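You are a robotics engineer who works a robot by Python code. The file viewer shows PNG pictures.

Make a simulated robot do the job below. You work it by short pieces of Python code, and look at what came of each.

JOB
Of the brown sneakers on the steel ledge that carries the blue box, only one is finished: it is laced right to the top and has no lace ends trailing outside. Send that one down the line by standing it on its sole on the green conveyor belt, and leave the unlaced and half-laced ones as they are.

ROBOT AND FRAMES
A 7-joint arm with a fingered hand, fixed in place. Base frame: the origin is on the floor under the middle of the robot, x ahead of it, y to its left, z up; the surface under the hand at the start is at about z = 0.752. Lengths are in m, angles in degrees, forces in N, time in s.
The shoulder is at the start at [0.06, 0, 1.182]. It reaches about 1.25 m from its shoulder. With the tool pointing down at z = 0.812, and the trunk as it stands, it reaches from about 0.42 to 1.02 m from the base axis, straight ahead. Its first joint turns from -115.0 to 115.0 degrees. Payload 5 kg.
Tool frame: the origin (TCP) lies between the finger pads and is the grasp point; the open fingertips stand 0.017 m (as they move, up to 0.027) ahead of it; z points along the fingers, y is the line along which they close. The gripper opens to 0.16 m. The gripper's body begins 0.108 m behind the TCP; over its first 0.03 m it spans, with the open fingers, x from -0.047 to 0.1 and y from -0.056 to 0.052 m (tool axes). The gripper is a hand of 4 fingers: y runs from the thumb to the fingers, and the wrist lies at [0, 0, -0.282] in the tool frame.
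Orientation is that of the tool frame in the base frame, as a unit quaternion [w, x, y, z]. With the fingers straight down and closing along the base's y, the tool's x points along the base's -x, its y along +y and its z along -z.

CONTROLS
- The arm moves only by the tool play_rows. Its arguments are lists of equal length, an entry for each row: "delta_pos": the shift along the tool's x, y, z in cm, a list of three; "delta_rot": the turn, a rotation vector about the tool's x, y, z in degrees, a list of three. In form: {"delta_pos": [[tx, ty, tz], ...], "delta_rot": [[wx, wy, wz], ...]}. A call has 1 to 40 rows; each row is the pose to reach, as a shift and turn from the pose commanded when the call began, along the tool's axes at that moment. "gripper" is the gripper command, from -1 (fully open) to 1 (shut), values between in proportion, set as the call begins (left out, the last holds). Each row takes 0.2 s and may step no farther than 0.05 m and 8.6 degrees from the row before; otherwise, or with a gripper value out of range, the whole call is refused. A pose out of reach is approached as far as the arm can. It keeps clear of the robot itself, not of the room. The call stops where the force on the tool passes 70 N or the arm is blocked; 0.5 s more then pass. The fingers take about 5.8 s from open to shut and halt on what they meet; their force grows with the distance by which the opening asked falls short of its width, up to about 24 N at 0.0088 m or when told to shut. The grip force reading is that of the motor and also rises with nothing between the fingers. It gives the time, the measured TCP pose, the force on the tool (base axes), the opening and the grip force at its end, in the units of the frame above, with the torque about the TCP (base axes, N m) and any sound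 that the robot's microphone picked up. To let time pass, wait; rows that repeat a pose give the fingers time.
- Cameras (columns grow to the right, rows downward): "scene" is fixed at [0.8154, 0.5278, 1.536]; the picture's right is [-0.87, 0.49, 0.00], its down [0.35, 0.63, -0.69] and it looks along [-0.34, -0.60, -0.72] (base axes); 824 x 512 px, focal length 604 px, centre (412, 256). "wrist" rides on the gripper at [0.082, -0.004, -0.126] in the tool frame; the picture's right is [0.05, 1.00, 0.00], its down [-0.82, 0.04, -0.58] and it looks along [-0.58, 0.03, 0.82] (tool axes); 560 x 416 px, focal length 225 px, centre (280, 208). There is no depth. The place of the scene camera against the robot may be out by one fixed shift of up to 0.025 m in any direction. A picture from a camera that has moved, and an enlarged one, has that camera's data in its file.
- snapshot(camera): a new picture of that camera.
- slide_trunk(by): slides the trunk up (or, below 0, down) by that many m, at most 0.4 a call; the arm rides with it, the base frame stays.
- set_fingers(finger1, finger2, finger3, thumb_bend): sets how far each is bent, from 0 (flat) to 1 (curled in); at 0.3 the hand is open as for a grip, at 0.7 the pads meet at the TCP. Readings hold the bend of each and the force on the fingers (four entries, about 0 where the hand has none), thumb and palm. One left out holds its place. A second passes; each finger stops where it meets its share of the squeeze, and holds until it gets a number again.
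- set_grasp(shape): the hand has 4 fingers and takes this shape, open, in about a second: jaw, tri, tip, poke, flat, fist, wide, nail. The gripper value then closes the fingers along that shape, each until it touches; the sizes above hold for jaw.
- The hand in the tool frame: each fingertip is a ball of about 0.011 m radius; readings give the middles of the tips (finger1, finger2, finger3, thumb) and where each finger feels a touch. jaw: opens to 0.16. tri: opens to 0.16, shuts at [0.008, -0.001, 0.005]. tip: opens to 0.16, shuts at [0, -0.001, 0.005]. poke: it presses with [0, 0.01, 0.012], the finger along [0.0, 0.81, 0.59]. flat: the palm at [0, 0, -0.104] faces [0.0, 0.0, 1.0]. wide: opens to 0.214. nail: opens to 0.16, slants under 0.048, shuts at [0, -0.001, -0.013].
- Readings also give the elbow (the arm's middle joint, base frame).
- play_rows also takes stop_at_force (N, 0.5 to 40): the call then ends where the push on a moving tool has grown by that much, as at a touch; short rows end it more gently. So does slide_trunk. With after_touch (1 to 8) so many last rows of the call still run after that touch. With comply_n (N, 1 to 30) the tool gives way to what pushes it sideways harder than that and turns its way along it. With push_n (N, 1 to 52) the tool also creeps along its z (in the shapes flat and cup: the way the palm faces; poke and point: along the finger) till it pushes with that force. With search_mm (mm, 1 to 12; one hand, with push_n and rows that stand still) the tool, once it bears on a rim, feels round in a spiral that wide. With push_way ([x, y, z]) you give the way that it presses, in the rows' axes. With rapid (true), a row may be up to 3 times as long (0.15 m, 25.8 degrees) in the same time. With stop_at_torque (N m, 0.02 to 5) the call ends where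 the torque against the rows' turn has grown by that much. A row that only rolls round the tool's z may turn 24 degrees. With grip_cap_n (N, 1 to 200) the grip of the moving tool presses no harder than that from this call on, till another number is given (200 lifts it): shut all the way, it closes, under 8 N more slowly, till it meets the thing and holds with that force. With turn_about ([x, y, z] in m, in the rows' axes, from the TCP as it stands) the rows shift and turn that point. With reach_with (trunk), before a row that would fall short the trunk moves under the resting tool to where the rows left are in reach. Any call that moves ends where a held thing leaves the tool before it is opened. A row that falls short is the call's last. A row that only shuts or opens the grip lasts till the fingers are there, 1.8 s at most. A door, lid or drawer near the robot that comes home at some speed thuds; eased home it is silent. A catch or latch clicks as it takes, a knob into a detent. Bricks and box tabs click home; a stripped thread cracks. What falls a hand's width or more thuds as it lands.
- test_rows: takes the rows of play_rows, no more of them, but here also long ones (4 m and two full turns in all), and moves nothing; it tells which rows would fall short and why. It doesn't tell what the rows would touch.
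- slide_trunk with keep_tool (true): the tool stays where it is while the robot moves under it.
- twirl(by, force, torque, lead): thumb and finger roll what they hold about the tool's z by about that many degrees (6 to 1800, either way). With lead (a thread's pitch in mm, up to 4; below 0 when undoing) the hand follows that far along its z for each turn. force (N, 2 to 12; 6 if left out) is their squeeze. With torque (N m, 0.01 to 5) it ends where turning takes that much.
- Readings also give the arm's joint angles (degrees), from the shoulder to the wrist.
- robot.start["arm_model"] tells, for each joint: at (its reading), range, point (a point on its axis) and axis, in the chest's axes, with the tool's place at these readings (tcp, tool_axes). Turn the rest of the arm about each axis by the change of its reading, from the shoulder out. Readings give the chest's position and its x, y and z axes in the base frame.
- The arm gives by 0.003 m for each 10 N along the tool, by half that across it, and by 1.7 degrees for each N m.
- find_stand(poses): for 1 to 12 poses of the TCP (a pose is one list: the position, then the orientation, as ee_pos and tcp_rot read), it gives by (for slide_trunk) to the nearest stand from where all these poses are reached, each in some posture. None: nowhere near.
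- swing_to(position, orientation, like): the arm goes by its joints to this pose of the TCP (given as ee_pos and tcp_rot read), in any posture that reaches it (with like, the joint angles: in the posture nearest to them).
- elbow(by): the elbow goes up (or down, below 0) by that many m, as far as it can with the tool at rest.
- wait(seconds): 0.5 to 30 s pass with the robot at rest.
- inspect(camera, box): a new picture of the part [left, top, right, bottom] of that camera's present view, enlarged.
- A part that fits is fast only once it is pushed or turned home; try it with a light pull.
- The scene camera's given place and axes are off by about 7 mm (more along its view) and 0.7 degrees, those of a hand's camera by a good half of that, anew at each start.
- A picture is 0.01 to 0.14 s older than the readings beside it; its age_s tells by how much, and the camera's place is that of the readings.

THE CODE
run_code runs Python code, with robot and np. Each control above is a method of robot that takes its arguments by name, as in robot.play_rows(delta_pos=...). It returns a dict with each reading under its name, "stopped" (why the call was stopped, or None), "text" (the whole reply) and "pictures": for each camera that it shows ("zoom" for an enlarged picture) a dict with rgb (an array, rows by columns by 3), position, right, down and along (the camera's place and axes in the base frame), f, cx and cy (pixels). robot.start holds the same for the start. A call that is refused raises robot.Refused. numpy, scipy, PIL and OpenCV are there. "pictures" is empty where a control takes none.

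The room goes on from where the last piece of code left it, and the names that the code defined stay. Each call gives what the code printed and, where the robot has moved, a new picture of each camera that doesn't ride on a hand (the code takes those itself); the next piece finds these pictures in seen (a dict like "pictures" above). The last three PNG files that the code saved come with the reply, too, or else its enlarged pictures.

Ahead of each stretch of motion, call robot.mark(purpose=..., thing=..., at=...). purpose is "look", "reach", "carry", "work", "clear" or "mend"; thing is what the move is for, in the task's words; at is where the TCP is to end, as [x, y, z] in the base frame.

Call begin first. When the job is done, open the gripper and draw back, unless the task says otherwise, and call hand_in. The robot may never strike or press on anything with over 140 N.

Request:
begin()

```text
The code runs in /workdir/runs/start0.
time_s: 0.0
ee_pos: [0.4864, 0.3601, 1.0187]
tcp_rot: [0.0, -0.001, 1.0, 0.0]
force: [-0.6, -0.6, -0.6]
moment: [0.0, 0.0, -0.02]
gripper_width: 0.1603
finger_force: 0.1
shape: jaw
bend: [0.3, 0.3, 0.3, 0.3]
finger forces: [0.1, 0.0, 0.0, 0.1, 0.0, 0.1]
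fingertips: [[0.0298, 0.0901, 0.0072], [0.0004, 0.0904, 0.0073], [-0.0292, 0.0904, 0.0072], [0.0002, -0.092, 0.0045]]
joint angles: [-28.0, 23.1, 14.6, 117.9, -8.8, 40.0, -41.8]
elbow: [0.2617, 0.1217, 1.6245]
trunk travel left (down, up): [-0.537, 0.453]
chest position: [0.0006, 0.0, 1.1824]
chest axes: [[1.0, 0.0004, -0.0001], [-0.0004, 1.0, -0.0002], [0.0001, 0.0002, 1.0]]
at 0 s; pictures: scene
```

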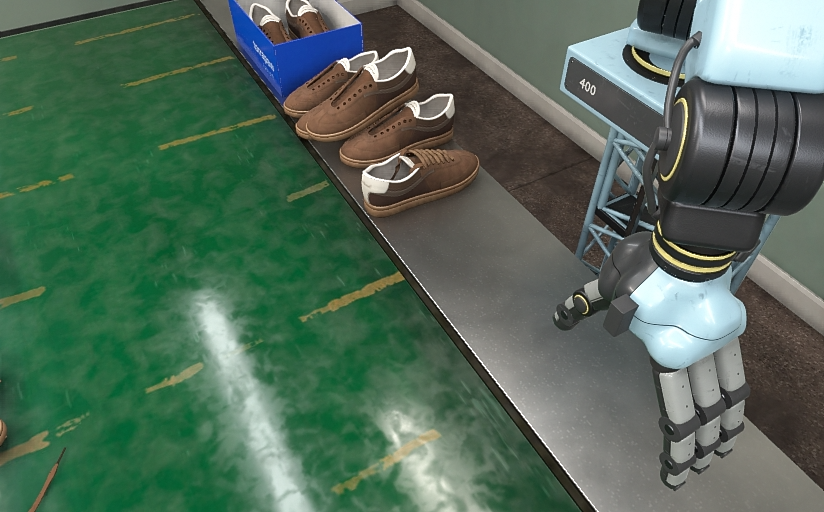

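```python
from PIL import Image
print(robot.start.keys())
print(robot.start['arm_model'])
p=robot.start['pictures']['scene']
print({k:v for k,v in p.items() if k!='rgb'})
r=robot.inspect(camera='scene',box=[260,20,500,230])
Image.fromarray(r['pictures']['zoom']['rgb']).save('a.png')
r=robot.inspect(camera='scene',box=[350,130,490,225])
Image.fromarray(r['pictures']['zoom']['rgb']).save('b.png')
print({k:v for k,v in r['pictures']['zoom'].items() if k!='rgb'})
r=robot.snapshot(camera='wrist')
Image.fromarray(r['pictures']['wrist']['rgb']).save('c.png')
print({k:v for k,v in r['pictures']['wrist'].items() if k!='rgb'})
```

```text
dict_keys(['stopped', 'text', 'time_s', 'ee_pos', 'tcp_rot', 'force', 'moment', 'gripper_width', 'finger_force', 'shape', 'bend', 'finger forces', 'fingertips', 'joint angles', 'elbow', 'trunk travel left (down, up)', 'chest position', 'chest axes', 'pictures', 'arm_model'])
{'at': [-27.98, 23.09, 14.59, 117.89, -8.84, 40.04, -41.8], 'range': [[-112.0, 112.0], [-18.0, 155.0], [-147.0, 147.0], [2.0, 147.0], [-164.0, 164.0], [-115.0, 115.0], [-172.0, 172.0]], 'point': [[0.0599, -0.0002, -0.0999], [0.0599, -0.0002, 0.0001], [0.1118, 0.0273, 0.1379], [0.2616, 0.1192, 0.4429], [0.3515, 0.2099, 0.3575], [0.4858, 0.3602, 0.1176], [0.4858, 0.3603, 0.0476]], 'axis': [[0.0001, 0.0002, -1.0], [-0.4691, 0.8831, 0.0001], [0.3463, 0.1838, 0.92], [-0.6586, 0.7459, 0.0989], [0.4285, 0.4799, -0.7656], [-0.7458, 0.6661, 0.0001], [0.0, 0.0002, -1.0]], 'slides': [False, False, False, False, False, False, False], 'tcp': [0.4858, 0.3603, -0.1641], 'tool_axes': [[-1.0, -0.0005, 0.0], [-0.0005, 1.0, 0.0002], [0.0, 0.0002, -1.0]]}
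{'position': array([0.8154, 0.5278, 1.536 ]), 'right': array([-0.8698,  0.4933,  0.    ]), 'down': array([ 0.3548,  0.6257, -0.6947]), 'along': array([-0.3427, -0.6043, -0.7193]), 'f': 603.8, 'cx': 412.0, 'cy': 256.0, 'age_s': 0.095}
{'position': array([0.8154, 0.5278, 1.536 ]), 'right': array([-0.8698,  0.4933,  0.    ]), 'down': array([ 0.3548,  0.6257, -0.6947]), 'along': array([-0.3427, -0.6043, -0.7193]), 'f': 3254.1, 'cx': 368.9, 'cy': 679.1, 'age_s': 0.095}
{'position': array([0.4047, 0.3574, 1.1436]), 'right': array([-5.300e-02,  9.986e-01, -7.000e-04]), 'down': array([0.8163, 0.0437, 0.576 ]), 'along': array([ 0.5752,  0.03  , -0.8174]), 'f': 225.2, 'cx': 280.0, 'cy': 208.0, 'age_s': 0.095}
at 0 s; pictures: a.png, b.png, c.png
```

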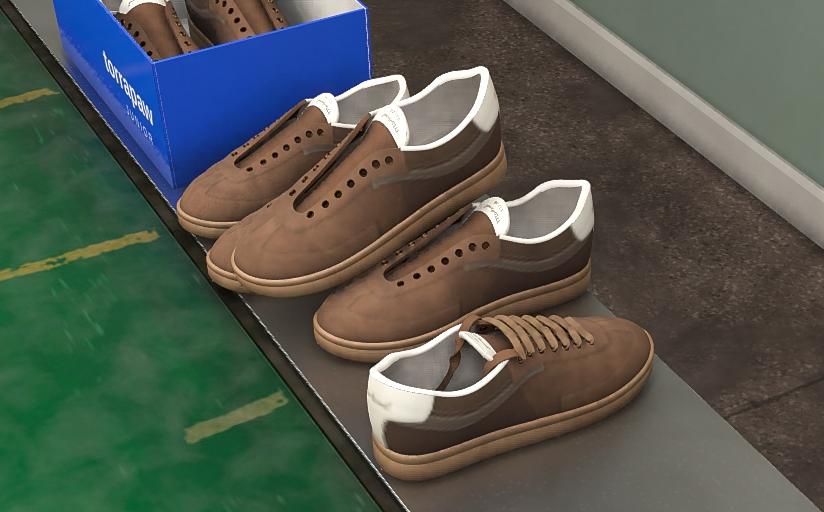

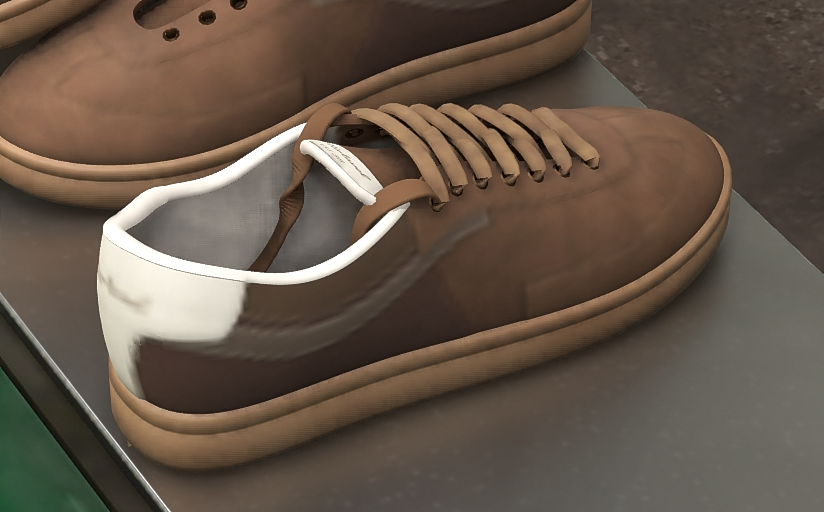

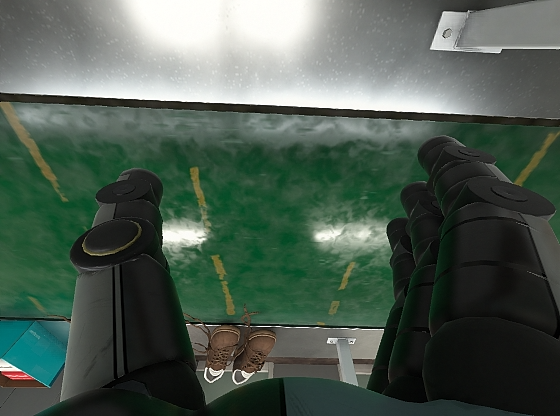

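```python
S=robot.start['pictures']['scene']
W0=r['pictures']['wrist']
def ray(p,u,v):
    d=p['along']+p['right']*(u-p['cx'])/p['f']+p['down']*(v-p['cy'])/p['f']
    return d/np.linalg.norm(d)
def hit(p,u,v,z):
    d=ray(p,u,v); return p['position']+d*(z-p['position'][2])/d[2]
def proj(p,X):
    d=np.array(X)-p['position']; a=d@p['along']
    return np.array([p['cx']+p['f']*(d@p['right'])/a,p['cy']+p['f']*(d@p['down'])/a])
np.set_printoptions(precision=4,suppress=True)
Z=robot.inspect(camera='scene',box=[350,130,490,225])['pictures']['zoom']
for uv in [(130,445),(165,467),(210,470),(300,440),(400,400),(500,365),(600,328),(680,285),(725,235)]:
    print(uv,hit(Z,*uv,0.752))
print('ledge')
for uv in [(597,511),(400,262),(310,145),(823,492),(480,168)]:
    print(uv,hit(S,*uv,0.752))
print('belt edge')
for uv in [(580,511),(398,272),(0,33),(190,0)]:
    print(uv,hit(S,*uv,0.752))
print('wrist')
for uv in [(0,93),(280,104),(559,118),(0,101),(280,112),(559,126),(0,319),(280,325),(380,328),(445,30)]:
    print(uv,hit(W0,*uv,0.752))
r=robot.inspect(camera='scene',box=[215,0,375,100])
Image.fromarray(r['pictures']['zoom']['rgb']).save('a.png')
r=robot.inspect(camera='scene',box=[275,40,435,150])
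Image.fromarray(r['pictures']['zoom']['rgb']).save('b.png')
r=robot.inspect(camera='scene',box=[385,140,465,190])
Image.fromarray(r['pictures']['zoom']['rgb']).save('c.png')
```

```text
(130, 445) [ 0.4589 -0.2752  0.752 ]
(165, 467) [ 0.4533 -0.2585  0.752 ]
(210, 470) [ 0.44   -0.2492  0.752 ]
(300, 440) [ 0.4044 -0.2474  0.752 ]
(400, 400) [ 0.3621 -0.2485  0.752 ]
(500, 365) [ 0.3202 -0.2473  0.752 ]
(600, 328) [ 0.2767 -0.247   0.752 ]
(680, 285) [ 0.2367 -0.2534  0.752 ]
(725, 235) [ 0.2049 -0.2703  0.752 ]
ledge
(597, 511) [0.4598 0.3816 0.752 ]
(400, 262) [ 0.4679 -0.1285  0.752 ]
(310, 145) [ 0.4695 -0.5359  0.752 ]
(823, 492) [0.1855 0.5088 0.752 ]
(480, 168) [ 0.1908 -0.284   0.752 ]
belt edge
(580, 511) [0.4787 0.3708 0.752 ]
(398, 272) [ 0.4826 -0.109   0.752 ]
(0, 33) [ 1.0183 -1.4579  0.752 ]
(190, 0) [ 0.4955 -1.412   0.752 ]
wrist
(0, 93) [ 0.4838 -0.0777  0.752 ]
(280, 104) [0.4763 0.3609 0.752 ]
(559, 118) [0.4732 0.8242 0.752 ]
(0, 101) [ 0.4957 -0.0853  0.752 ]
(280, 112) [0.4884 0.3616 0.752 ]
(559, 126) [0.4856 0.834  0.752 ]
(0, 319) [ 1.1719 -0.5176  0.752 ]
(280, 325) [1.1599 0.3972 0.752 ]
(380, 328) [1.1611 0.7382 0.752 ]
(445, 30) [0.3712 0.581  0.752 ]
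at 0 s; pictures: a.png, b.png, c.png
```

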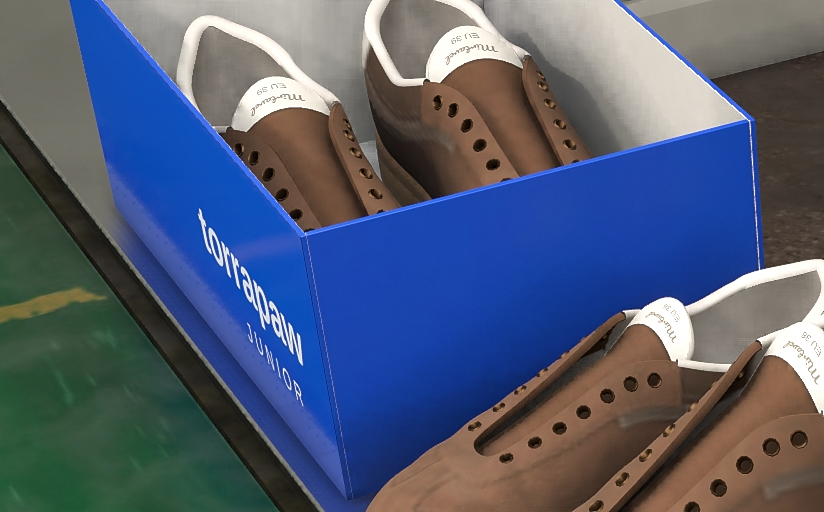

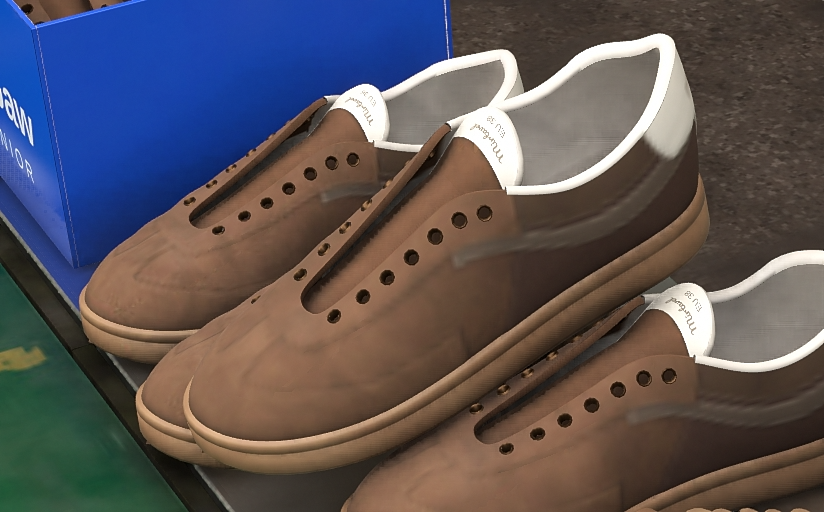

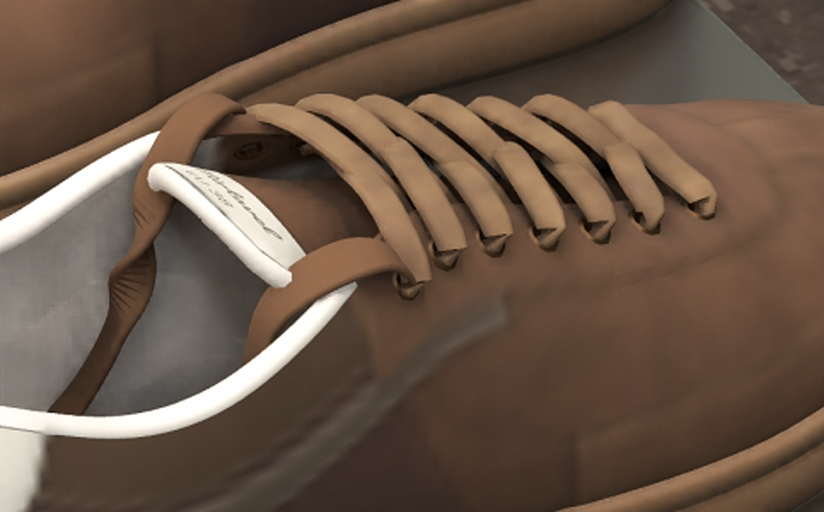

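```python
import cv2
Z2=robot.inspect(camera='scene',box=[325,85,495,225])['pictures']['zoom']
def grid(p,name,step=50):
    im=p['rgb'].copy()
    for u in range(0,im.shape[1],step):
        cv2.line(im,(u,0),(u,6),(255,255,0),1); cv2.putText(im,str(u),(u+1,16),0,0.35,(255,255,0),1)
    for v in range(0,im.shape[0],step):
        cv2.line(im,(0,v),(6,v),(255,255,0),1); cv2.putText(im,str(v),(8,v+4),0,0.35,(255,255,0),1)
    for u in range(0,im.shape[1],step):
        for v in range(0,im.shape[0],step):
            cv2.circle(im,(u,v),1,(0,255,255),-1)
    Image.fromarray(im).save(name)
grid(Z2,'a.png')
print(Z2['rgb'].shape)
print('neighbour')
for uv in [(0,180),(50,203),(100,207),(470,102),(540,76),(585,48)]:
    print(uv,hit(Z,*uv,0.752))
print('upper')
for nm,uv in [('heel top',(107,228)),('tongue',(330,155)),('lace top',(400,130)),('lace low',(570,130)),('toe',(728,165)),('collar near',(290,278)),('collar far',(220,180)),('eyelet top',(438,205)),('eyelet low',(595,165))]:
    print(nm,[hit(Z,*uv,z) for z in (0.775,0.80,0.82,0.84)])
```

```text
(512, 824, 3)
neighbour
(0, 180) [ 0.4335 -0.4397  0.752 ]
(50, 203) [ 0.4227 -0.4168  0.752 ]
(100, 207) [ 0.4069 -0.4049  0.752 ]
(470, 102) [ 0.2464 -0.3928  0.752 ]
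(540, 76) [ 0.2124 -0.394   0.752 ]
(585, 48) [ 0.186  -0.4015  0.752 ]
upper
heel top [array([ 0.4222, -0.3648,  0.775 ]), array([ 0.4351, -0.3355,  0.8   ]), array([ 0.4455, -0.312 ,  0.82  ]), array([ 0.4558, -0.2886,  0.84  ])]
tongue [array([ 0.3275, -0.3629,  0.775 ]), array([ 0.3435, -0.3337,  0.8   ]), array([ 0.3563, -0.3103,  0.82  ]), array([ 0.3692, -0.2869,  0.84  ])]
lace top [array([ 0.2961, -0.3635,  0.775 ]), array([ 0.3131, -0.3342,  0.8   ]), array([ 0.3268, -0.3108,  0.82  ]), array([ 0.3404, -0.2874,  0.84  ])]
lace low [array([ 0.2386, -0.3309,  0.775 ]), array([ 0.2576, -0.3027,  0.8   ]), array([ 0.2727, -0.2802,  0.82  ]), array([ 0.2879, -0.2576,  0.84  ])]
toe [array([ 0.1977, -0.2821,  0.775 ]), array([ 0.218 , -0.2555,  0.8   ]), array([ 0.2343, -0.2342,  0.82  ]), array([ 0.2505, -0.2129,  0.84  ])]
collar near [array([ 0.3766, -0.3049,  0.775 ]), array([ 0.3911, -0.2776,  0.8   ]), array([ 0.4026, -0.2557,  0.82  ]), array([ 0.4141, -0.2338,  0.84  ])]
collar far [array([ 0.3716, -0.3699,  0.775 ]), array([ 0.3862, -0.3404,  0.8   ]), array([ 0.3979, -0.3168,  0.82  ]), array([ 0.4095, -0.2932,  0.84  ])]
eyelet top [array([ 0.3071, -0.3156,  0.775 ]), array([ 0.3238, -0.2879,  0.8   ]), array([ 0.3371, -0.2657,  0.82  ]), array([ 0.3505, -0.2435,  0.84  ])]
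eyelet low [array([ 0.2421, -0.3073,  0.775 ]), array([ 0.261 , -0.2798,  0.8   ]), array([ 0.276 , -0.2579,  0.82  ]), array([ 0.2911, -0.2359,  0.84  ])]
at 0 s; pictures: a.png
```

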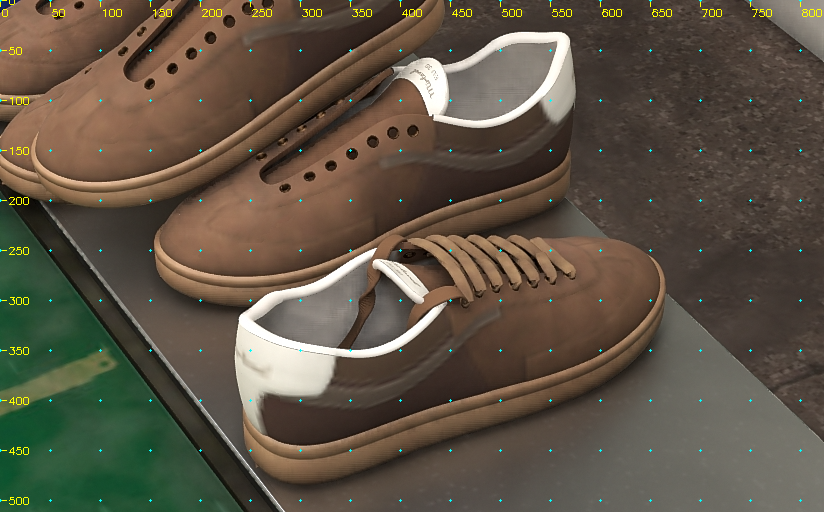

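```python
from scipy.spatial.transform import Rotation as R
def q2R(q): return R.from_quat([q[1],q[2],q[3],q[0]])
cmd_p=np.array(robot.start['ee_pos']); cmd_R=q2R(robot.start['tcp_rot'])
DOWN=R.from_matrix(np.diag([-1.,1,-1]))
def ease(n):
    t=np.arange(1,n+1)/n
    return 0.5-0.5*np.cos(np.pi*t)
def bez(P,n):
    P=np.array(P,float); t=np.linspace(0,1,400)[:,None]
    Q=[p[None,:]+0*t for p in P]
    while len(Q)>1: Q=[(1-t)*a+t*b for a,b in zip(Q[:-1],Q[1:])]
    C=Q[0]; s=np.r_[0,np.cumsum(np.linalg.norm(np.diff(C,axis=0),axis=1))]
    e=ease(n)*s[-1]
    return np.stack([np.interp(e,s,C[:,i]) for i in range(3)],1)
def rows(pts,Rend):
    rv=(cmd_R.inv()*Rend).as_rotvec(degrees=True); e=ease(len(pts))
    return dict(delta_pos=[(cmd_R.inv().apply(p-cmd_p)*100).tolist() for p in pts],delta_rot=[(rv*k).tolist() for k in e])
pts=bez([cmd_p,[0.53,-0.05,1.02],[0.35,-0.285,0.96]],24)
print(np.linalg.norm(np.diff(pts,axis=0),axis=1).max())
print(robot.test_rows(**rows(pts,DOWN))['text'])
print(robot.test_rows(**rows(np.vstack([pts,[[0.345,-0.287,0.785],[0.345,-0.287,0.88],[0.7,-0.2,0.88],[0.7,-0.2,0.78]]]),DOWN))['text'])
```

```text
0.04434477427446096
every row is in reach
fingertips at the last pose, as now bent (base frame): [[0.319, -0.194, 0.953], [0.349, -0.194, 0.953], [0.379, -0.194, 0.953], [0.348, -0.376, 0.956]]
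every row is in reach
fingertips at the last pose, as now bent (base frame): [[0.669, -0.11, 0.772], [0.699, -0.11, 0.772], [0.729, -0.11, 0.772], [0.699, -0.292, 0.776]]
at 0 s; pictures: scene
```

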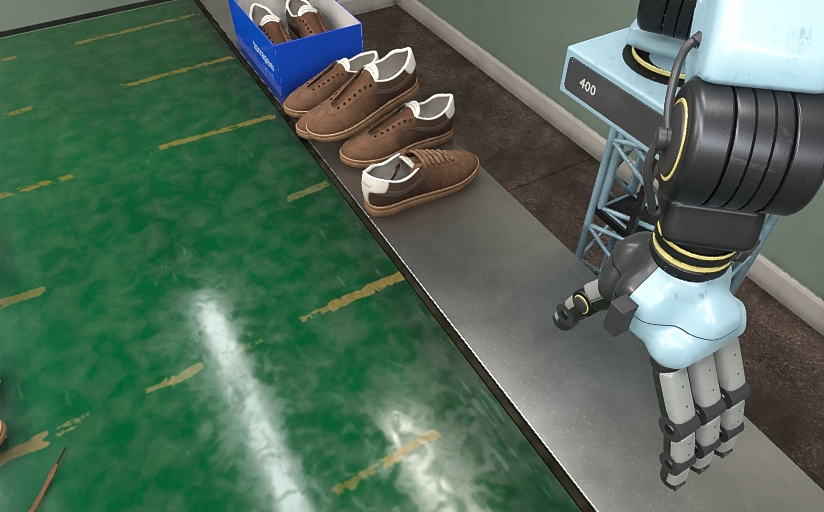

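```python
def tips(r): return np.array(r['ee_pos'])+q2R(r['tcp_rot']).apply(np.array(r['fingertips']))
def overlay(p,P,name,rad=0.011):
    im=p['rgb'].copy()
    for X in P:
        u,v=proj(p,X); rr=p['f']*rad/((np.array(X)-p['position'])@p['along'])
        cv2.circle(im,(int(round(u)),int(round(v))),max(1,int(rr)),(255,0,0),1)
    Image.fromarray(im).save(name)
H0=robot.inspect(camera='scene',box=[500,280,824,500])['pictures']['zoom']
overlay(H0,tips(robot.start),'a.png')
def go(pts,Rend,**kw):
    global cmd_p,cmd_R
    r=robot.play_rows(**rows(pts,Rend),**kw)
    if r['stopped']: cmd_p=np.array(r['ee_pos']); cmd_R=q2R(r['tcp_rot'])
    else: cmd_p=np.array(pts[-1]); cmd_R=Rend
    print(r['text']); return r
robot.mark(purpose='reach',thing='finished laced brown sneaker',at=[0.35,-0.285,0.96])
r1=go(pts,DOWN,gripper=-0.6)
W1=robot.snapshot(camera='wrist')['pictures']['wrist']
Image.fromarray(W1['rgb']).resize((1120,832),Image.LANCZOS).save('b.png')
H1=robot.inspect(camera='scene',box=[280,0,560,225])['pictures']['zoom']
overlay(H1,tips(r1),'c.png')
```

```text
time_s: 5.2
ee_pos: [0.3488, -0.285, 0.9593]
tcp_rot: [0.0, -0.001, 1.0, 0.0]
force: [-0.1, 0.2, -0.8]
moment: [0.02, -0.05, -0.02]
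gripper_width: 0.128
finger_force: 0.1
shape: jaw
bend: [0.38, 0.38, 0.38, 0.38]
finger forces: [0.1, 0.2, 0.0, 0.0, 0.0, 0.1]
fingertips: [[0.0302, 0.0744, 0.0068], [0.0002, 0.0742, 0.0072], [-0.0297, 0.0742, 0.0081], [0.0, -0.0762, 0.0036]]
joint angles: [44.4, 16.6, -0.2, 140.2, 0.2, 23.1, -134.9]
elbow: [0.1906, -0.1292, 1.6498]
joints allow a turn about the tool's z of: [360.0, -100.0]
trunk travel left (down, up): [-0.537, 0.453]
chest position: [0.0006, -0.0001, 1.1825]
chest axes: [[1.0, 0.0, -0.0001], [0.0, 1.0, -0.0001], [0.0001, 0.0001, 1.0]]
at 5 s; pictures: scene, a.png, b.png, c.png
```

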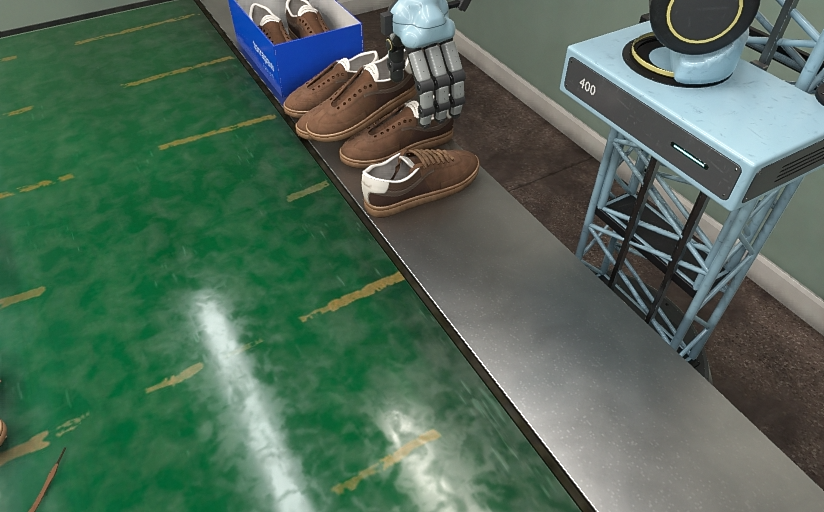

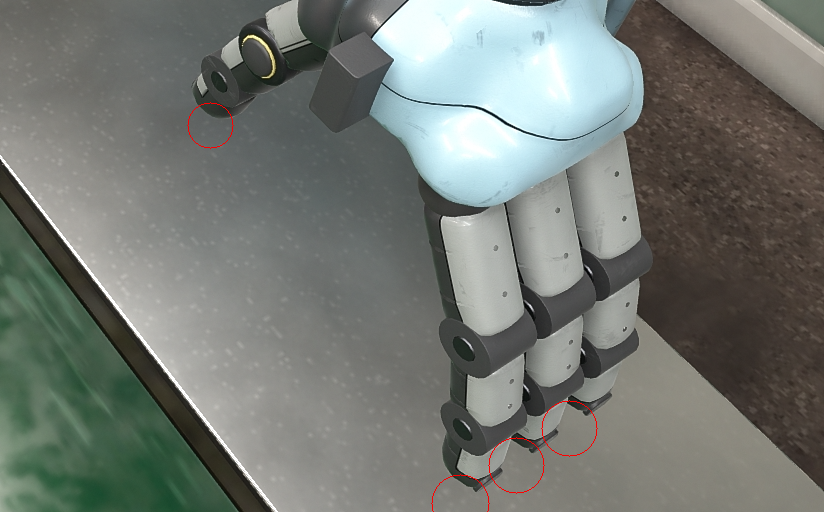

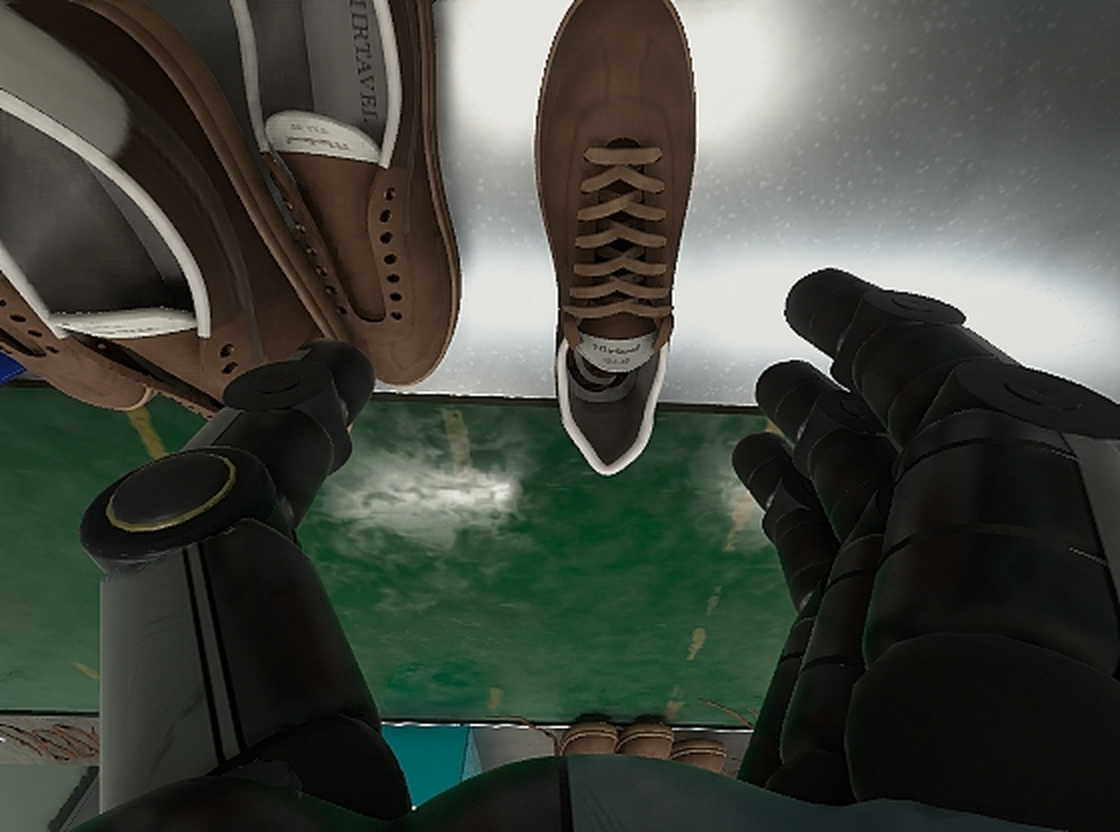

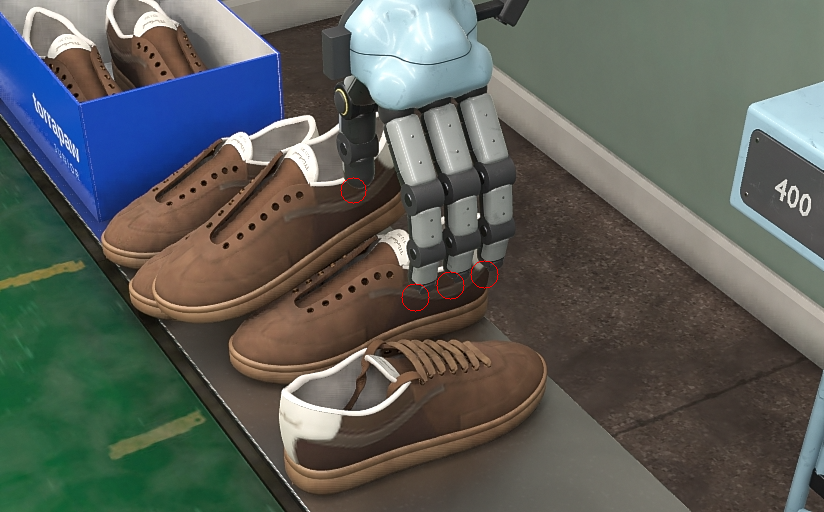

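```python
print({k:v for k,v in W1.items() if k!='rgb'})
# scene shift from fingertips
obs=[(H0,tips(robot.start)[3],(219,94)),(H0,tips(robot.start)[2],(471,457)),(H1,tips(r1)[3],(359,172)),(H1,tips(r1)[2],(423,277)),(H1,tips(r1)[0],(491,254))]
A=[];b=[]
for p,X,uv in obs:
    d=ray(p,*uv); M=np.eye(3)-np.outer(d,d); A.append(M); b.append(M@(X-p['position'])); print(b[-1])
A.append(0.15*np.eye(3)); b.append(np.zeros(3))
sh=np.linalg.lstsq(np.vstack(A),np.concatenate(b),rcond=None)[0]; print('shift',sh)
def fix(p): q=dict(p); q['position']=p['position']+sh; return q
def tri(obs):
    A=[];b=[]
    for p,uv in obs:
        d=ray(p,*uv); M=np.eye(3)-np.outer(d,d); A.append(M); b.append(M@p['position'])
    X=np.linalg.lstsq(np.vstack(A),np.concatenate(b),rcond=None)[0]
    return X,np.linalg.norm(np.vstack(A)@X-np.concatenate(b))
Zf=fix(Z)
for nm,a,w in [('heel',(107,228),(608,472)),('low eyelet',(595,163),(661,157)),('top eyelet',(438,203),(672,313)),('tongue',(335,165),(617,371))]:
    print(nm,tri([(Zf,a),(W1,np.array(w)/2)]))
print('outline')
for uv in [(575,0),(672,0),(541,80),(693,80),(534,150),(696,150),(543,220),(686,220),(555,290),(675,290),(556,350),(666,370)]:
    print(uv,hit(W1,uv[0]/2,uv[1]/2,0.775))
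print('neigh')
for uv in [(432,0),(438,100),(445,180),(461,280),(445,360)]:
    print(uv,hit(W1,uv[0]/2,uv[1]/2,0.765))
print('scene sole')
for uv in [(130,445),(165,467),(210,470),(300,440),(400,400),(500,365),(600,328),(680,285),(725,235)]:
    print(uv,hit(Zf,*uv,0.752))
print('belt marks')
Sf=fix(S)
print(tri([(Sf,(327,184)),(W1,(452/2,410/2))]))
print(tri([(Sf,(402,276)),(W1,(775/2,418/2))]))
print(tri([(Sf,(302,320)),(W1,(730/2,550/2))]))
print(tri([(Sf,(402,276)),(W0,(5,103))]))
print(tri([(Sf,(302,320)),(W0,(66,201))]))
print(tri([(W1,(730/2,550/2)),(W0,(66,201))]))
print(tri([(Sf,(274,117)),(W1,(135/2,405/2))]))
WZ=robot.inspect(camera='wrist',box=[200,60,400,240])['pictures']['zoom']
grid(WZ,'a.png')
```

```text
{'position': array([ 0.2658, -0.2864,  1.0862]), 'right': array([-0.0533,  0.9986, -0.0023]), 'down': array([0.8144, 0.0448, 0.5785]), 'along': array([ 0.5778,  0.029 , -0.8157]), 'f': 225.2, 'cx': 280.0, 'cy': 208.0, 'age_s': 0.087}
[ 0.0091  0.0071 -0.0097]
[ 0.0118  0.0093 -0.0087]
[ 0.0074  0.0037 -0.012 ]
[ 0.0089  0.0042 -0.0124]
[ 0.0081  0.004  -0.0123]
shift [ 0.0109  0.0086 -0.0087]
heel (array([ 0.478 , -0.2453,  0.8566]), np.float64(0.006100324215891397))
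low eyelet (array([ 0.2913, -0.2363,  0.8223]), np.float64(0.005305850346280095))
top eyelet (array([ 0.366 , -0.2201,  0.843 ]), np.float64(0.005370869110588075))
tongue (array([ 0.3959, -0.2462,  0.8539]), np.float64(0.00019602563759816562))
outline
(575, 0) [ 0.2252 -0.2816  0.775 ]
(672, 0) [ 0.2226 -0.232   0.775 ]
(541, 80) [ 0.2589 -0.298   0.775 ]
(693, 80) [ 0.2545 -0.214   0.775 ]
(534, 150) [ 0.2927 -0.3012  0.775 ]
(696, 150) [ 0.2875 -0.2047  0.775 ]
(543, 220) [ 0.3315 -0.2946  0.775 ]
(686, 220) [ 0.3265 -0.2022  0.775 ]
(555, 290) [ 0.3774 -0.2847  0.775 ]
(675, 290) [ 0.3728 -0.2     0.775 ]
(556, 350) [ 0.4244 -0.2817  0.775 ]
(666, 370) [ 0.4372 -0.1942  0.775 ]
neigh
(432, 0) [ 0.2279 -0.3569  0.765 ]
(438, 100) [ 0.2713 -0.3582  0.765 ]
(445, 180) [ 0.3131 -0.3581  0.765 ]
(461, 280) [ 0.3773 -0.3526  0.765 ]
(445, 360) [ 0.4433 -0.3702  0.765 ]
scene sole
(130, 445) [ 0.4737 -0.2577  0.752 ]
(165, 467) [ 0.4682 -0.2412  0.752 ]
(210, 470) [ 0.4551 -0.2319  0.752 ]
(300, 440) [ 0.4198 -0.2302  0.752 ]
(400, 400) [ 0.378  -0.2313  0.752 ]
(500, 365) [ 0.3366 -0.2301  0.752 ]
(600, 328) [ 0.2935 -0.2298  0.752 ]
(680, 285) [ 0.254  -0.2362  0.752 ]
(725, 235) [ 0.2225 -0.2528  0.752 ]
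belt marks
(array([ 0.5049, -0.3745,  0.75  ]), np.float64(0.0033753648575739117))
(array([ 0.4949, -0.08  ,  0.7527]), np.float64(0.002163558464553554))
(array([ 0.6814, -0.0721,  0.7546]), np.float64(0.004933492863843646))
(array([ 0.4975, -0.0782,  0.7545]), np.float64(0.001754530145888049))
(array([ 0.6841, -0.0728,  0.7555]), np.float64(0.002224451758018921))
(array([ 0.6819, -0.0697,  0.7541]), np.float64(0.003471560656919811))
(array([ 0.5131, -0.6583,  0.7504]), np.float64(0.0009341452332252858))
at 5 s; pictures: a.png
```

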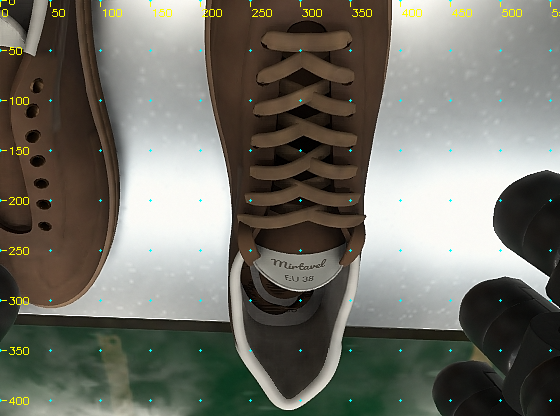

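```python
def up(p,k=2):
    q=dict(p); q['rgb']=np.array(Image.fromarray((255*(p['rgb']/255.)**0.6).astype(np.uint8)).resize((p['rgb'].shape[1]*k,p['rgb'].shape[0]*k),Image.LANCZOS)); q['f']=p['f']*k; q['cx']=p['cx']*k; q['cy']=p['cy']*k; return q
def sphere_overlay(p,P,name,rad=0.011):
    im=p['rgb'].copy()
    for X in P:
        d=X-p['position']; d/=np.linalg.norm(d); a=np.cross(d,[0,0,1.]); a/=np.linalg.norm(a); b=np.cross(d,a)
        c=np.array([proj(p,X+rad*(a*np.cos(t)+b*np.sin(t))) for t in np.linspace(0,6.283,40)]).round().astype(np.int32)
        cv2.polylines(im,[c],True,(255,0,0),1)
    Image.fromarray(im).save(name)
sphere_overlay(up(W1),tips(r1),'a.png')
H2=robot.inspect(camera='scene',box=[370,50,490,135])['pictures']['zoom']
sphere_overlay(fix(H2),tips(r1),'b.png')
```

```text
at 5 s; pictures: a.png, b.png
```

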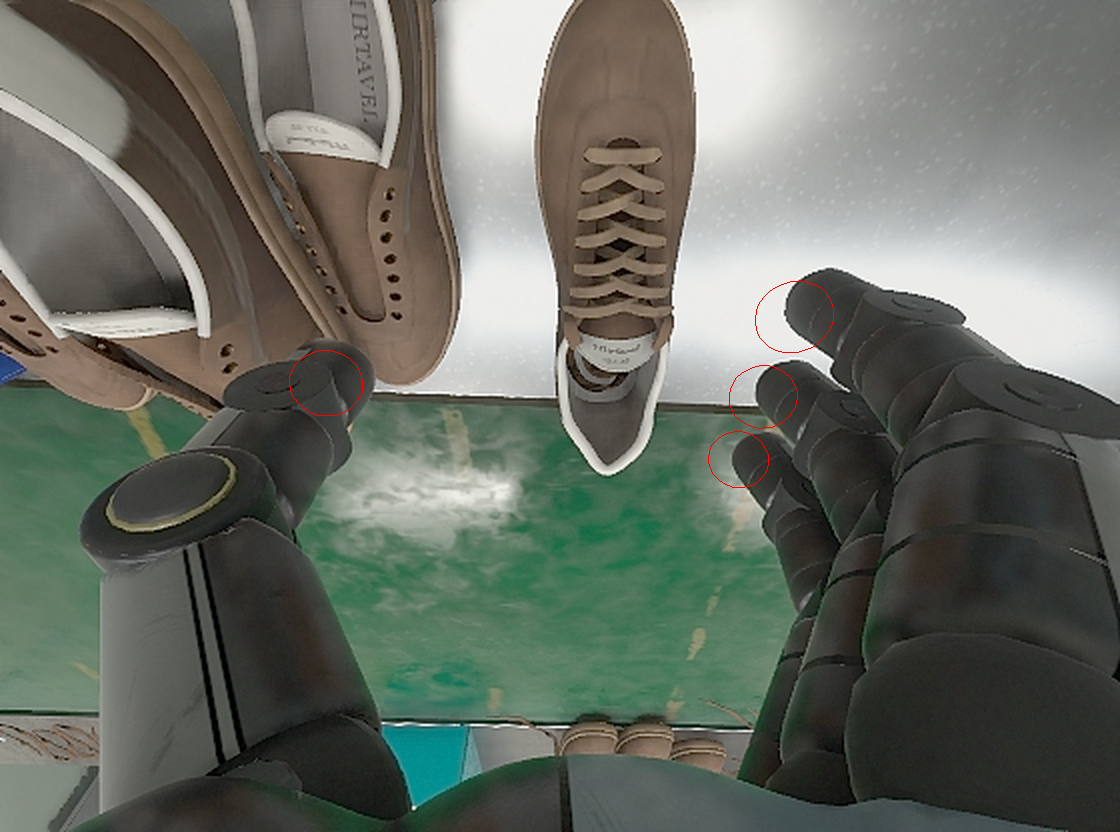

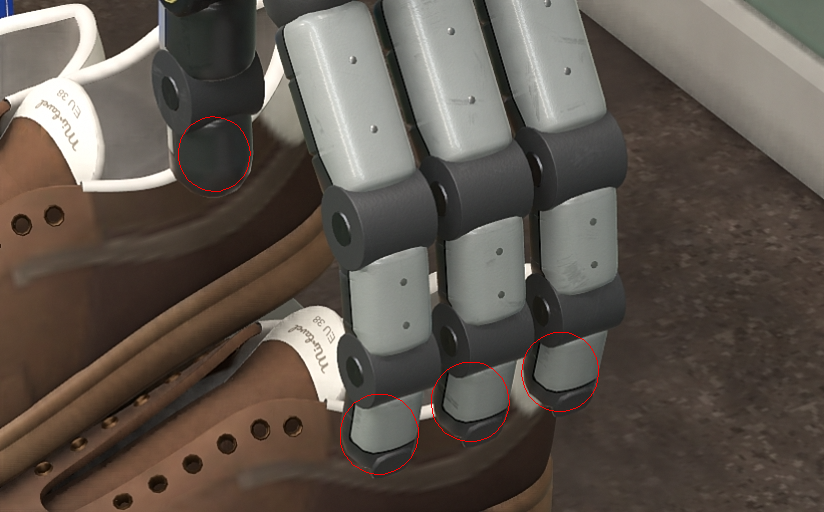

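```python
from scipy.optimize import least_squares
def adj(p,x):
    q=dict(p); Rr=R.from_rotvec(x[3:6],degrees=True); q['position']=p['position']+x[:3]
    for k in ('right','down','along'): q[k]=Rr.apply(p[k])
    return q
T0=tips(robot.start); T1=tips(r1)
known_s=[(H0,T0[3],(219,94)),(H0,T0[2],(471,457)),(H2,T1[3],(214,157)),(H2,T1[2],(380,432)),(H2,T1[0],(562,371))]
known_w=[(W1,T1[3],(336/2,374/2)),(W1,T1[0],(825/2,304/2)),(W1,T1[1],(790/2,392/2)),(W1,T1[2],(763/2,460/2))]
pairs=[((Z,(107,228)),(W1,(304,235.5)),None),((Z,(595,163)),(W1,(330,78.5)),None),((Z,(438,203)),(W1,(335.5,156.5)),None),
 ((S,(402,276)),(W1,(387.5,209)),0.752),((S,(302,320)),(W1,(365,275)),0.752),((S,(274,117)),(W1,(67.5,202.5)),0.752),((S,(402,276)),(W0,(5,103)),0.752),((S,(302,320)),(W0,(66,201)),0.752),
 ((Z2,(413,130)),(W1,(195,97)),None),((Z2,(286,188)),(W1,(198.5,157.5)),None),((Z2,(352,153)),(W1,(195,130)),None)]
def res(x,show=False):
    o=[x[:3]/0.015,x[3:6]/0.6,x[6:9]/0.005,x[9:12]/0.4,[x[12]/0.01]]
    for p,X,uv in known_s:
        q=adj(p,x[:6]); o.append(np.cross(ray(q,*uv),X-q['position'])/0.002)
    for p,X,uv in known_w:
        q=adj(p,x[6:12]); o.append(np.cross(ray(q,*uv),X-q['position'])/0.002)
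    for a,b,z in pairs:
        X,e=tri([(adj(a[0],x[:6]),a[1]),(adj(b[0],x[6:12]),b[1])]); 
        q=adj(a[0],x[:6]); o.append(np.cross(ray(q,*a[1]),X-q['position'])/(0.003 if z else 0.001))
        if z: o.append([(X[2]-z-x[12])/0.004])
        if show: print(X,e)
    return np.concatenate(o)
sol=least_squares(res,np.zeros(13)); xx=sol.x; print(xx,sol.cost); res(xx,True)
W1f=adj(W1,xx[6:12]); Zf=adj(Z,xx[:6])
for uv in [(575,0),(672,0),(541,80),(693,80),(534,150),(696,150),(543,220),(686,220),(555,290),(675,290),(556,350)]:
    print(uv,hit(W1f,uv[0]/2,uv[1]/2,0.775))
print('neigh')
for uv in [(432,0),(438,100),(445,180),(461,280),(445,360)]:
    print(uv,hit(W1f,uv[0]/2,uv[1]/2,0.76))
print('scene sole')
for uv in [(130,445),(165,467),(210,470),(300,440),(400,400),(500,365),(600,328),(680,285),(725,235)]:
    print(uv,hit(Zf,*uv,0.754))
```

```text
[ 0.0102  0.0081 -0.0055  0.0395 -0.2601 -0.1127  0.0046 -0.0061 -0.0033
  0.0552 -0.0195 -0.4099 -0.0003] 6.335834453429655
[ 0.4783 -0.2515  0.8545] 0.0023013707315039785
[ 0.2932 -0.2408  0.8193] 0.00010728646921971284
[ 0.3676 -0.2253  0.8407] 1.000714469524306e-05
[ 0.4975 -0.0855  0.7498] 0.0033582869918735007
[ 0.684  -0.0793  0.7514] 8.308339772953224e-05
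[ 0.5127 -0.662   0.7494] 4.259282748764655e-05
[ 0.4983 -0.0791  0.7548] 0.0007909805465547254
[ 0.6845 -0.0774  0.7532] 0.0006297550177066308
[ 0.3136 -0.3748  0.8386] 0.00012832072567075568
[ 0.3864 -0.3894  0.8169] 0.00012121962925028909
[ 0.3481 -0.3829  0.8307] 0.00029548391840679514
(575, 0) [ 0.2304 -0.2872  0.775 ]
(672, 0) [ 0.2281 -0.2381  0.775 ]
(541, 80) [ 0.2636 -0.3036  0.775 ]
(693, 80) [ 0.2598 -0.2205  0.775 ]
(534, 150) [ 0.297  -0.3071  0.775 ]
(696, 150) [ 0.2925 -0.2115  0.775 ]
(543, 220) [ 0.3355 -0.3008  0.775 ]
(686, 220) [ 0.3312 -0.2094  0.775 ]
(555, 290) [ 0.3809 -0.2913  0.775 ]
(675, 290) [ 0.377  -0.2075  0.775 ]
(556, 350) [ 0.4275 -0.2887  0.775 ]
neigh
(432, 0) [ 0.2319 -0.3628  0.76  ]
(438, 100) [ 0.2755 -0.3644  0.76  ]
(445, 180) [ 0.3175 -0.3645  0.76  ]
(461, 280) [ 0.3821 -0.3595  0.76  ]
(445, 360) [ 0.4483 -0.3777  0.76  ]
scene sole
(130, 445) [ 0.4754 -0.256   0.754 ]
(165, 467) [ 0.4699 -0.2395  0.754 ]
(210, 470) [ 0.4569 -0.2302  0.754 ]
(300, 440) [ 0.4217 -0.2282  0.754 ]
(400, 400) [ 0.3801 -0.2291  0.754 ]
(500, 365) [ 0.3389 -0.2276  0.754 ]
(600, 328) [ 0.2961 -0.227   0.754 ]
(680, 285) [ 0.2567 -0.2331  0.754 ]
(725, 235) [ 0.2254 -0.2495  0.754 ]
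at 5 s; pictures: none, as the robot has not moved
```

```python
G=np.array([0.358,-0.256,0.790]); RG=R.from_euler('z',2.5,degrees=True)*DOWN
robot.mark(purpose='reach',thing='finished laced brown sneaker',at=G.tolist())
r2=go(bez([cmd_p,[G[0],G[1],0.93],[G[0],G[1],0.90],G],11),RG,gripper=-0.5)
W2=robot.snapshot(camera='wrist')['pictures']['wrist']
Image.fromarray(up(W2)['rgb']).save('a.png')
Image.fromarray(robot.inspect(camera='scene',box=[310,90,530,235])['pictures']['zoom']['rgb']).save('b.png')
```

```text
time_s: 7.7
ee_pos: [0.3582, -0.2563, 0.7906]
tcp_rot: [0.001, -0.021, 1.0, -0.003]
force: [-0.6, 0.0, 0.6]
moment: [-0.02, -0.01, 0.03]
gripper_width: 0.1195
finger_force: 0.0
shape: jaw
bend: [0.4, 0.4, 0.4, 0.41]
finger forces: [0.1, 0.0, 0.0, 0.0, 0.1, 0.0]
fingertips: [[0.0301, 0.0698, 0.0074], [-0.0002, 0.0712, 0.0074], [-0.0301, 0.0696, 0.0068], [0.0, -0.0723, 0.0049]]
joint angles: [40.3, 40.5, -0.3, 140.6, -3.2, -1.3, -129.7]
elbow: [0.3314, -0.23, 1.5318]
joints allow a turn about the tool's z of: [360.0, -120.0]
trunk travel left (down, up): [-0.537, 0.453]
chest position: [0.0006, -0.0002, 1.1825]
chest axes: [[1.0, 0.0, -0.0001], [0.0, 1.0, 0.0], [0.0001, 0.0, 1.0]]
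at 8 s; pictures: scene, a.png, b.png
```

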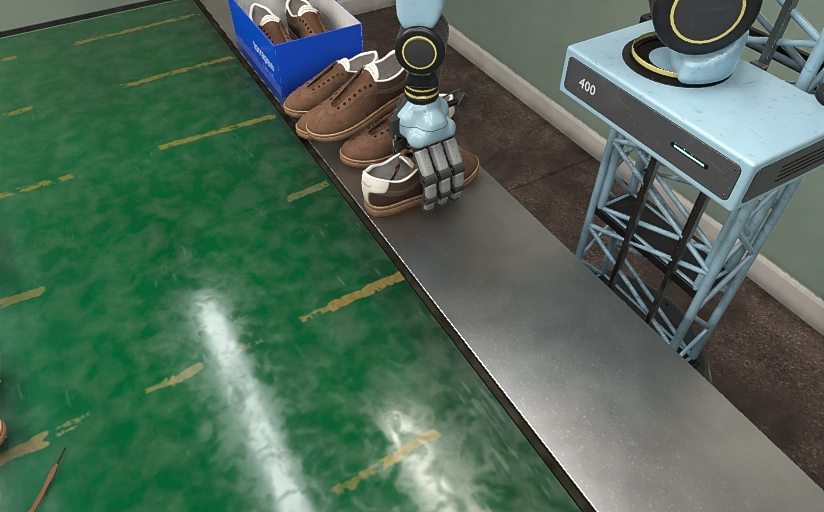

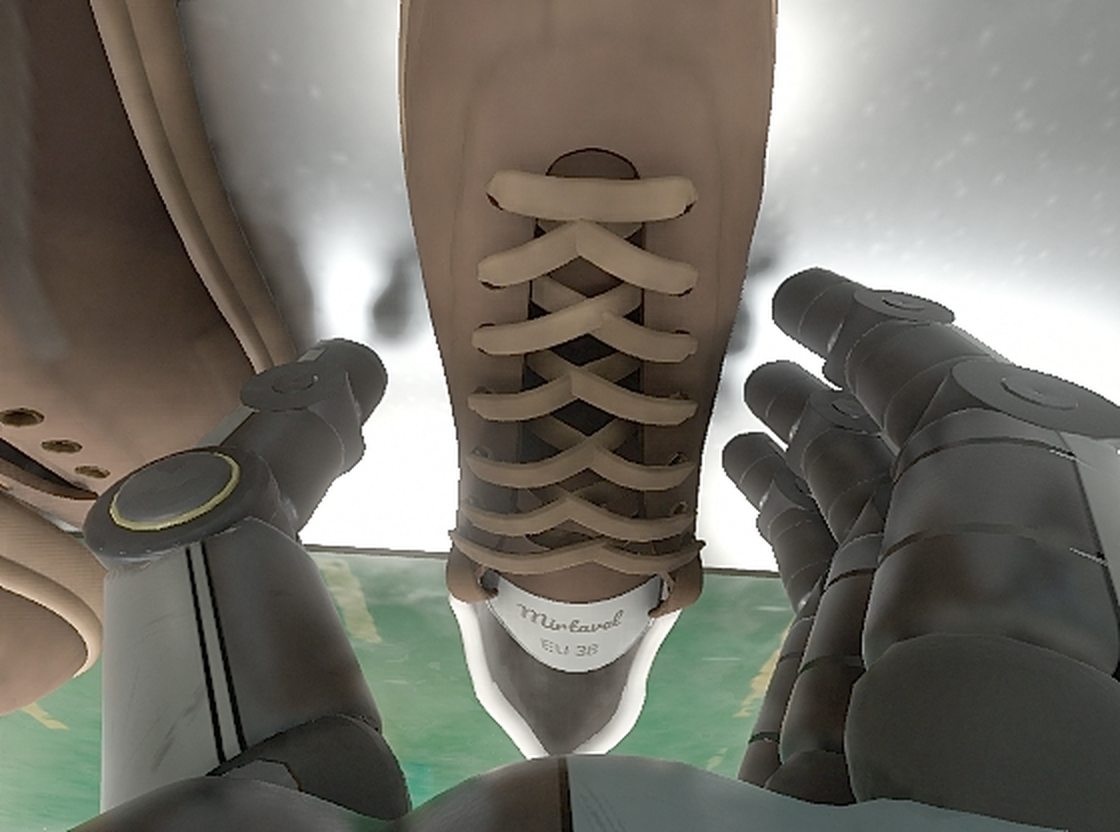

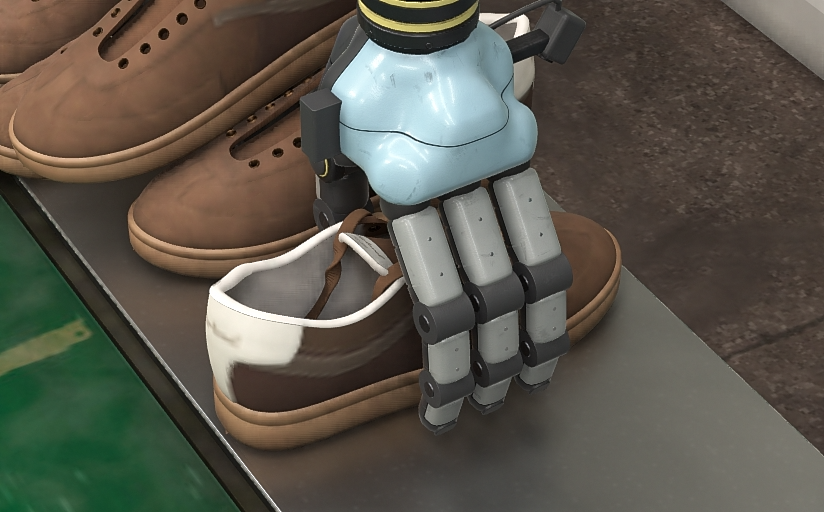

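```python
G2=G+[0,0.002,0]
robot.mark(purpose='reach',thing='finished laced brown sneaker',at=G2.tolist())
r3=go([G2],RG,gripper=1,grip_cap_n=20)
W3=robot.snapshot(camera='wrist')['pictures']['wrist']
Image.fromarray(up(W3)['rgb']).save('a.png')
```

```text
time_s: 8.4
ee_pos: [0.3568, -0.2541, 0.7903]
tcp_rot: [0.001, -0.021, 1.0, -0.003]
force: [0.5, 1.6, -1.1]
moment: [0.0, -0.01, 0.03]
gripper_width: 0.1136
finger_force: 0.0
shape: jaw
bend: [0.42, 0.42, 0.42, 0.41]
finger forces: [0.0, 0.0, 0.0, 0.1, 0.1, 0.0]
fingertips: [[0.0302, 0.0665, 0.0072], [-0.0004, 0.0658, 0.0071], [-0.0304, 0.0669, 0.0075], [0.0003, -0.0683, 0.0052]]
joint angles: [40.2, 40.6, -0.3, 140.8, -3.2, -1.6, -129.6]
elbow: [0.3345, -0.2305, 1.5306]
joints allow a turn about the tool's z of: [360.0, -120.0]
trunk travel left (down, up): [-0.537, 0.453]
chest position: [0.0006, -0.0003, 1.1825]
chest axes: [[1.0, 0.0, 0.0], [0.0, 1.0, 0.0001], [0.0, -0.0001, 1.0]]
at 8 s; pictures: scene, a.png
```

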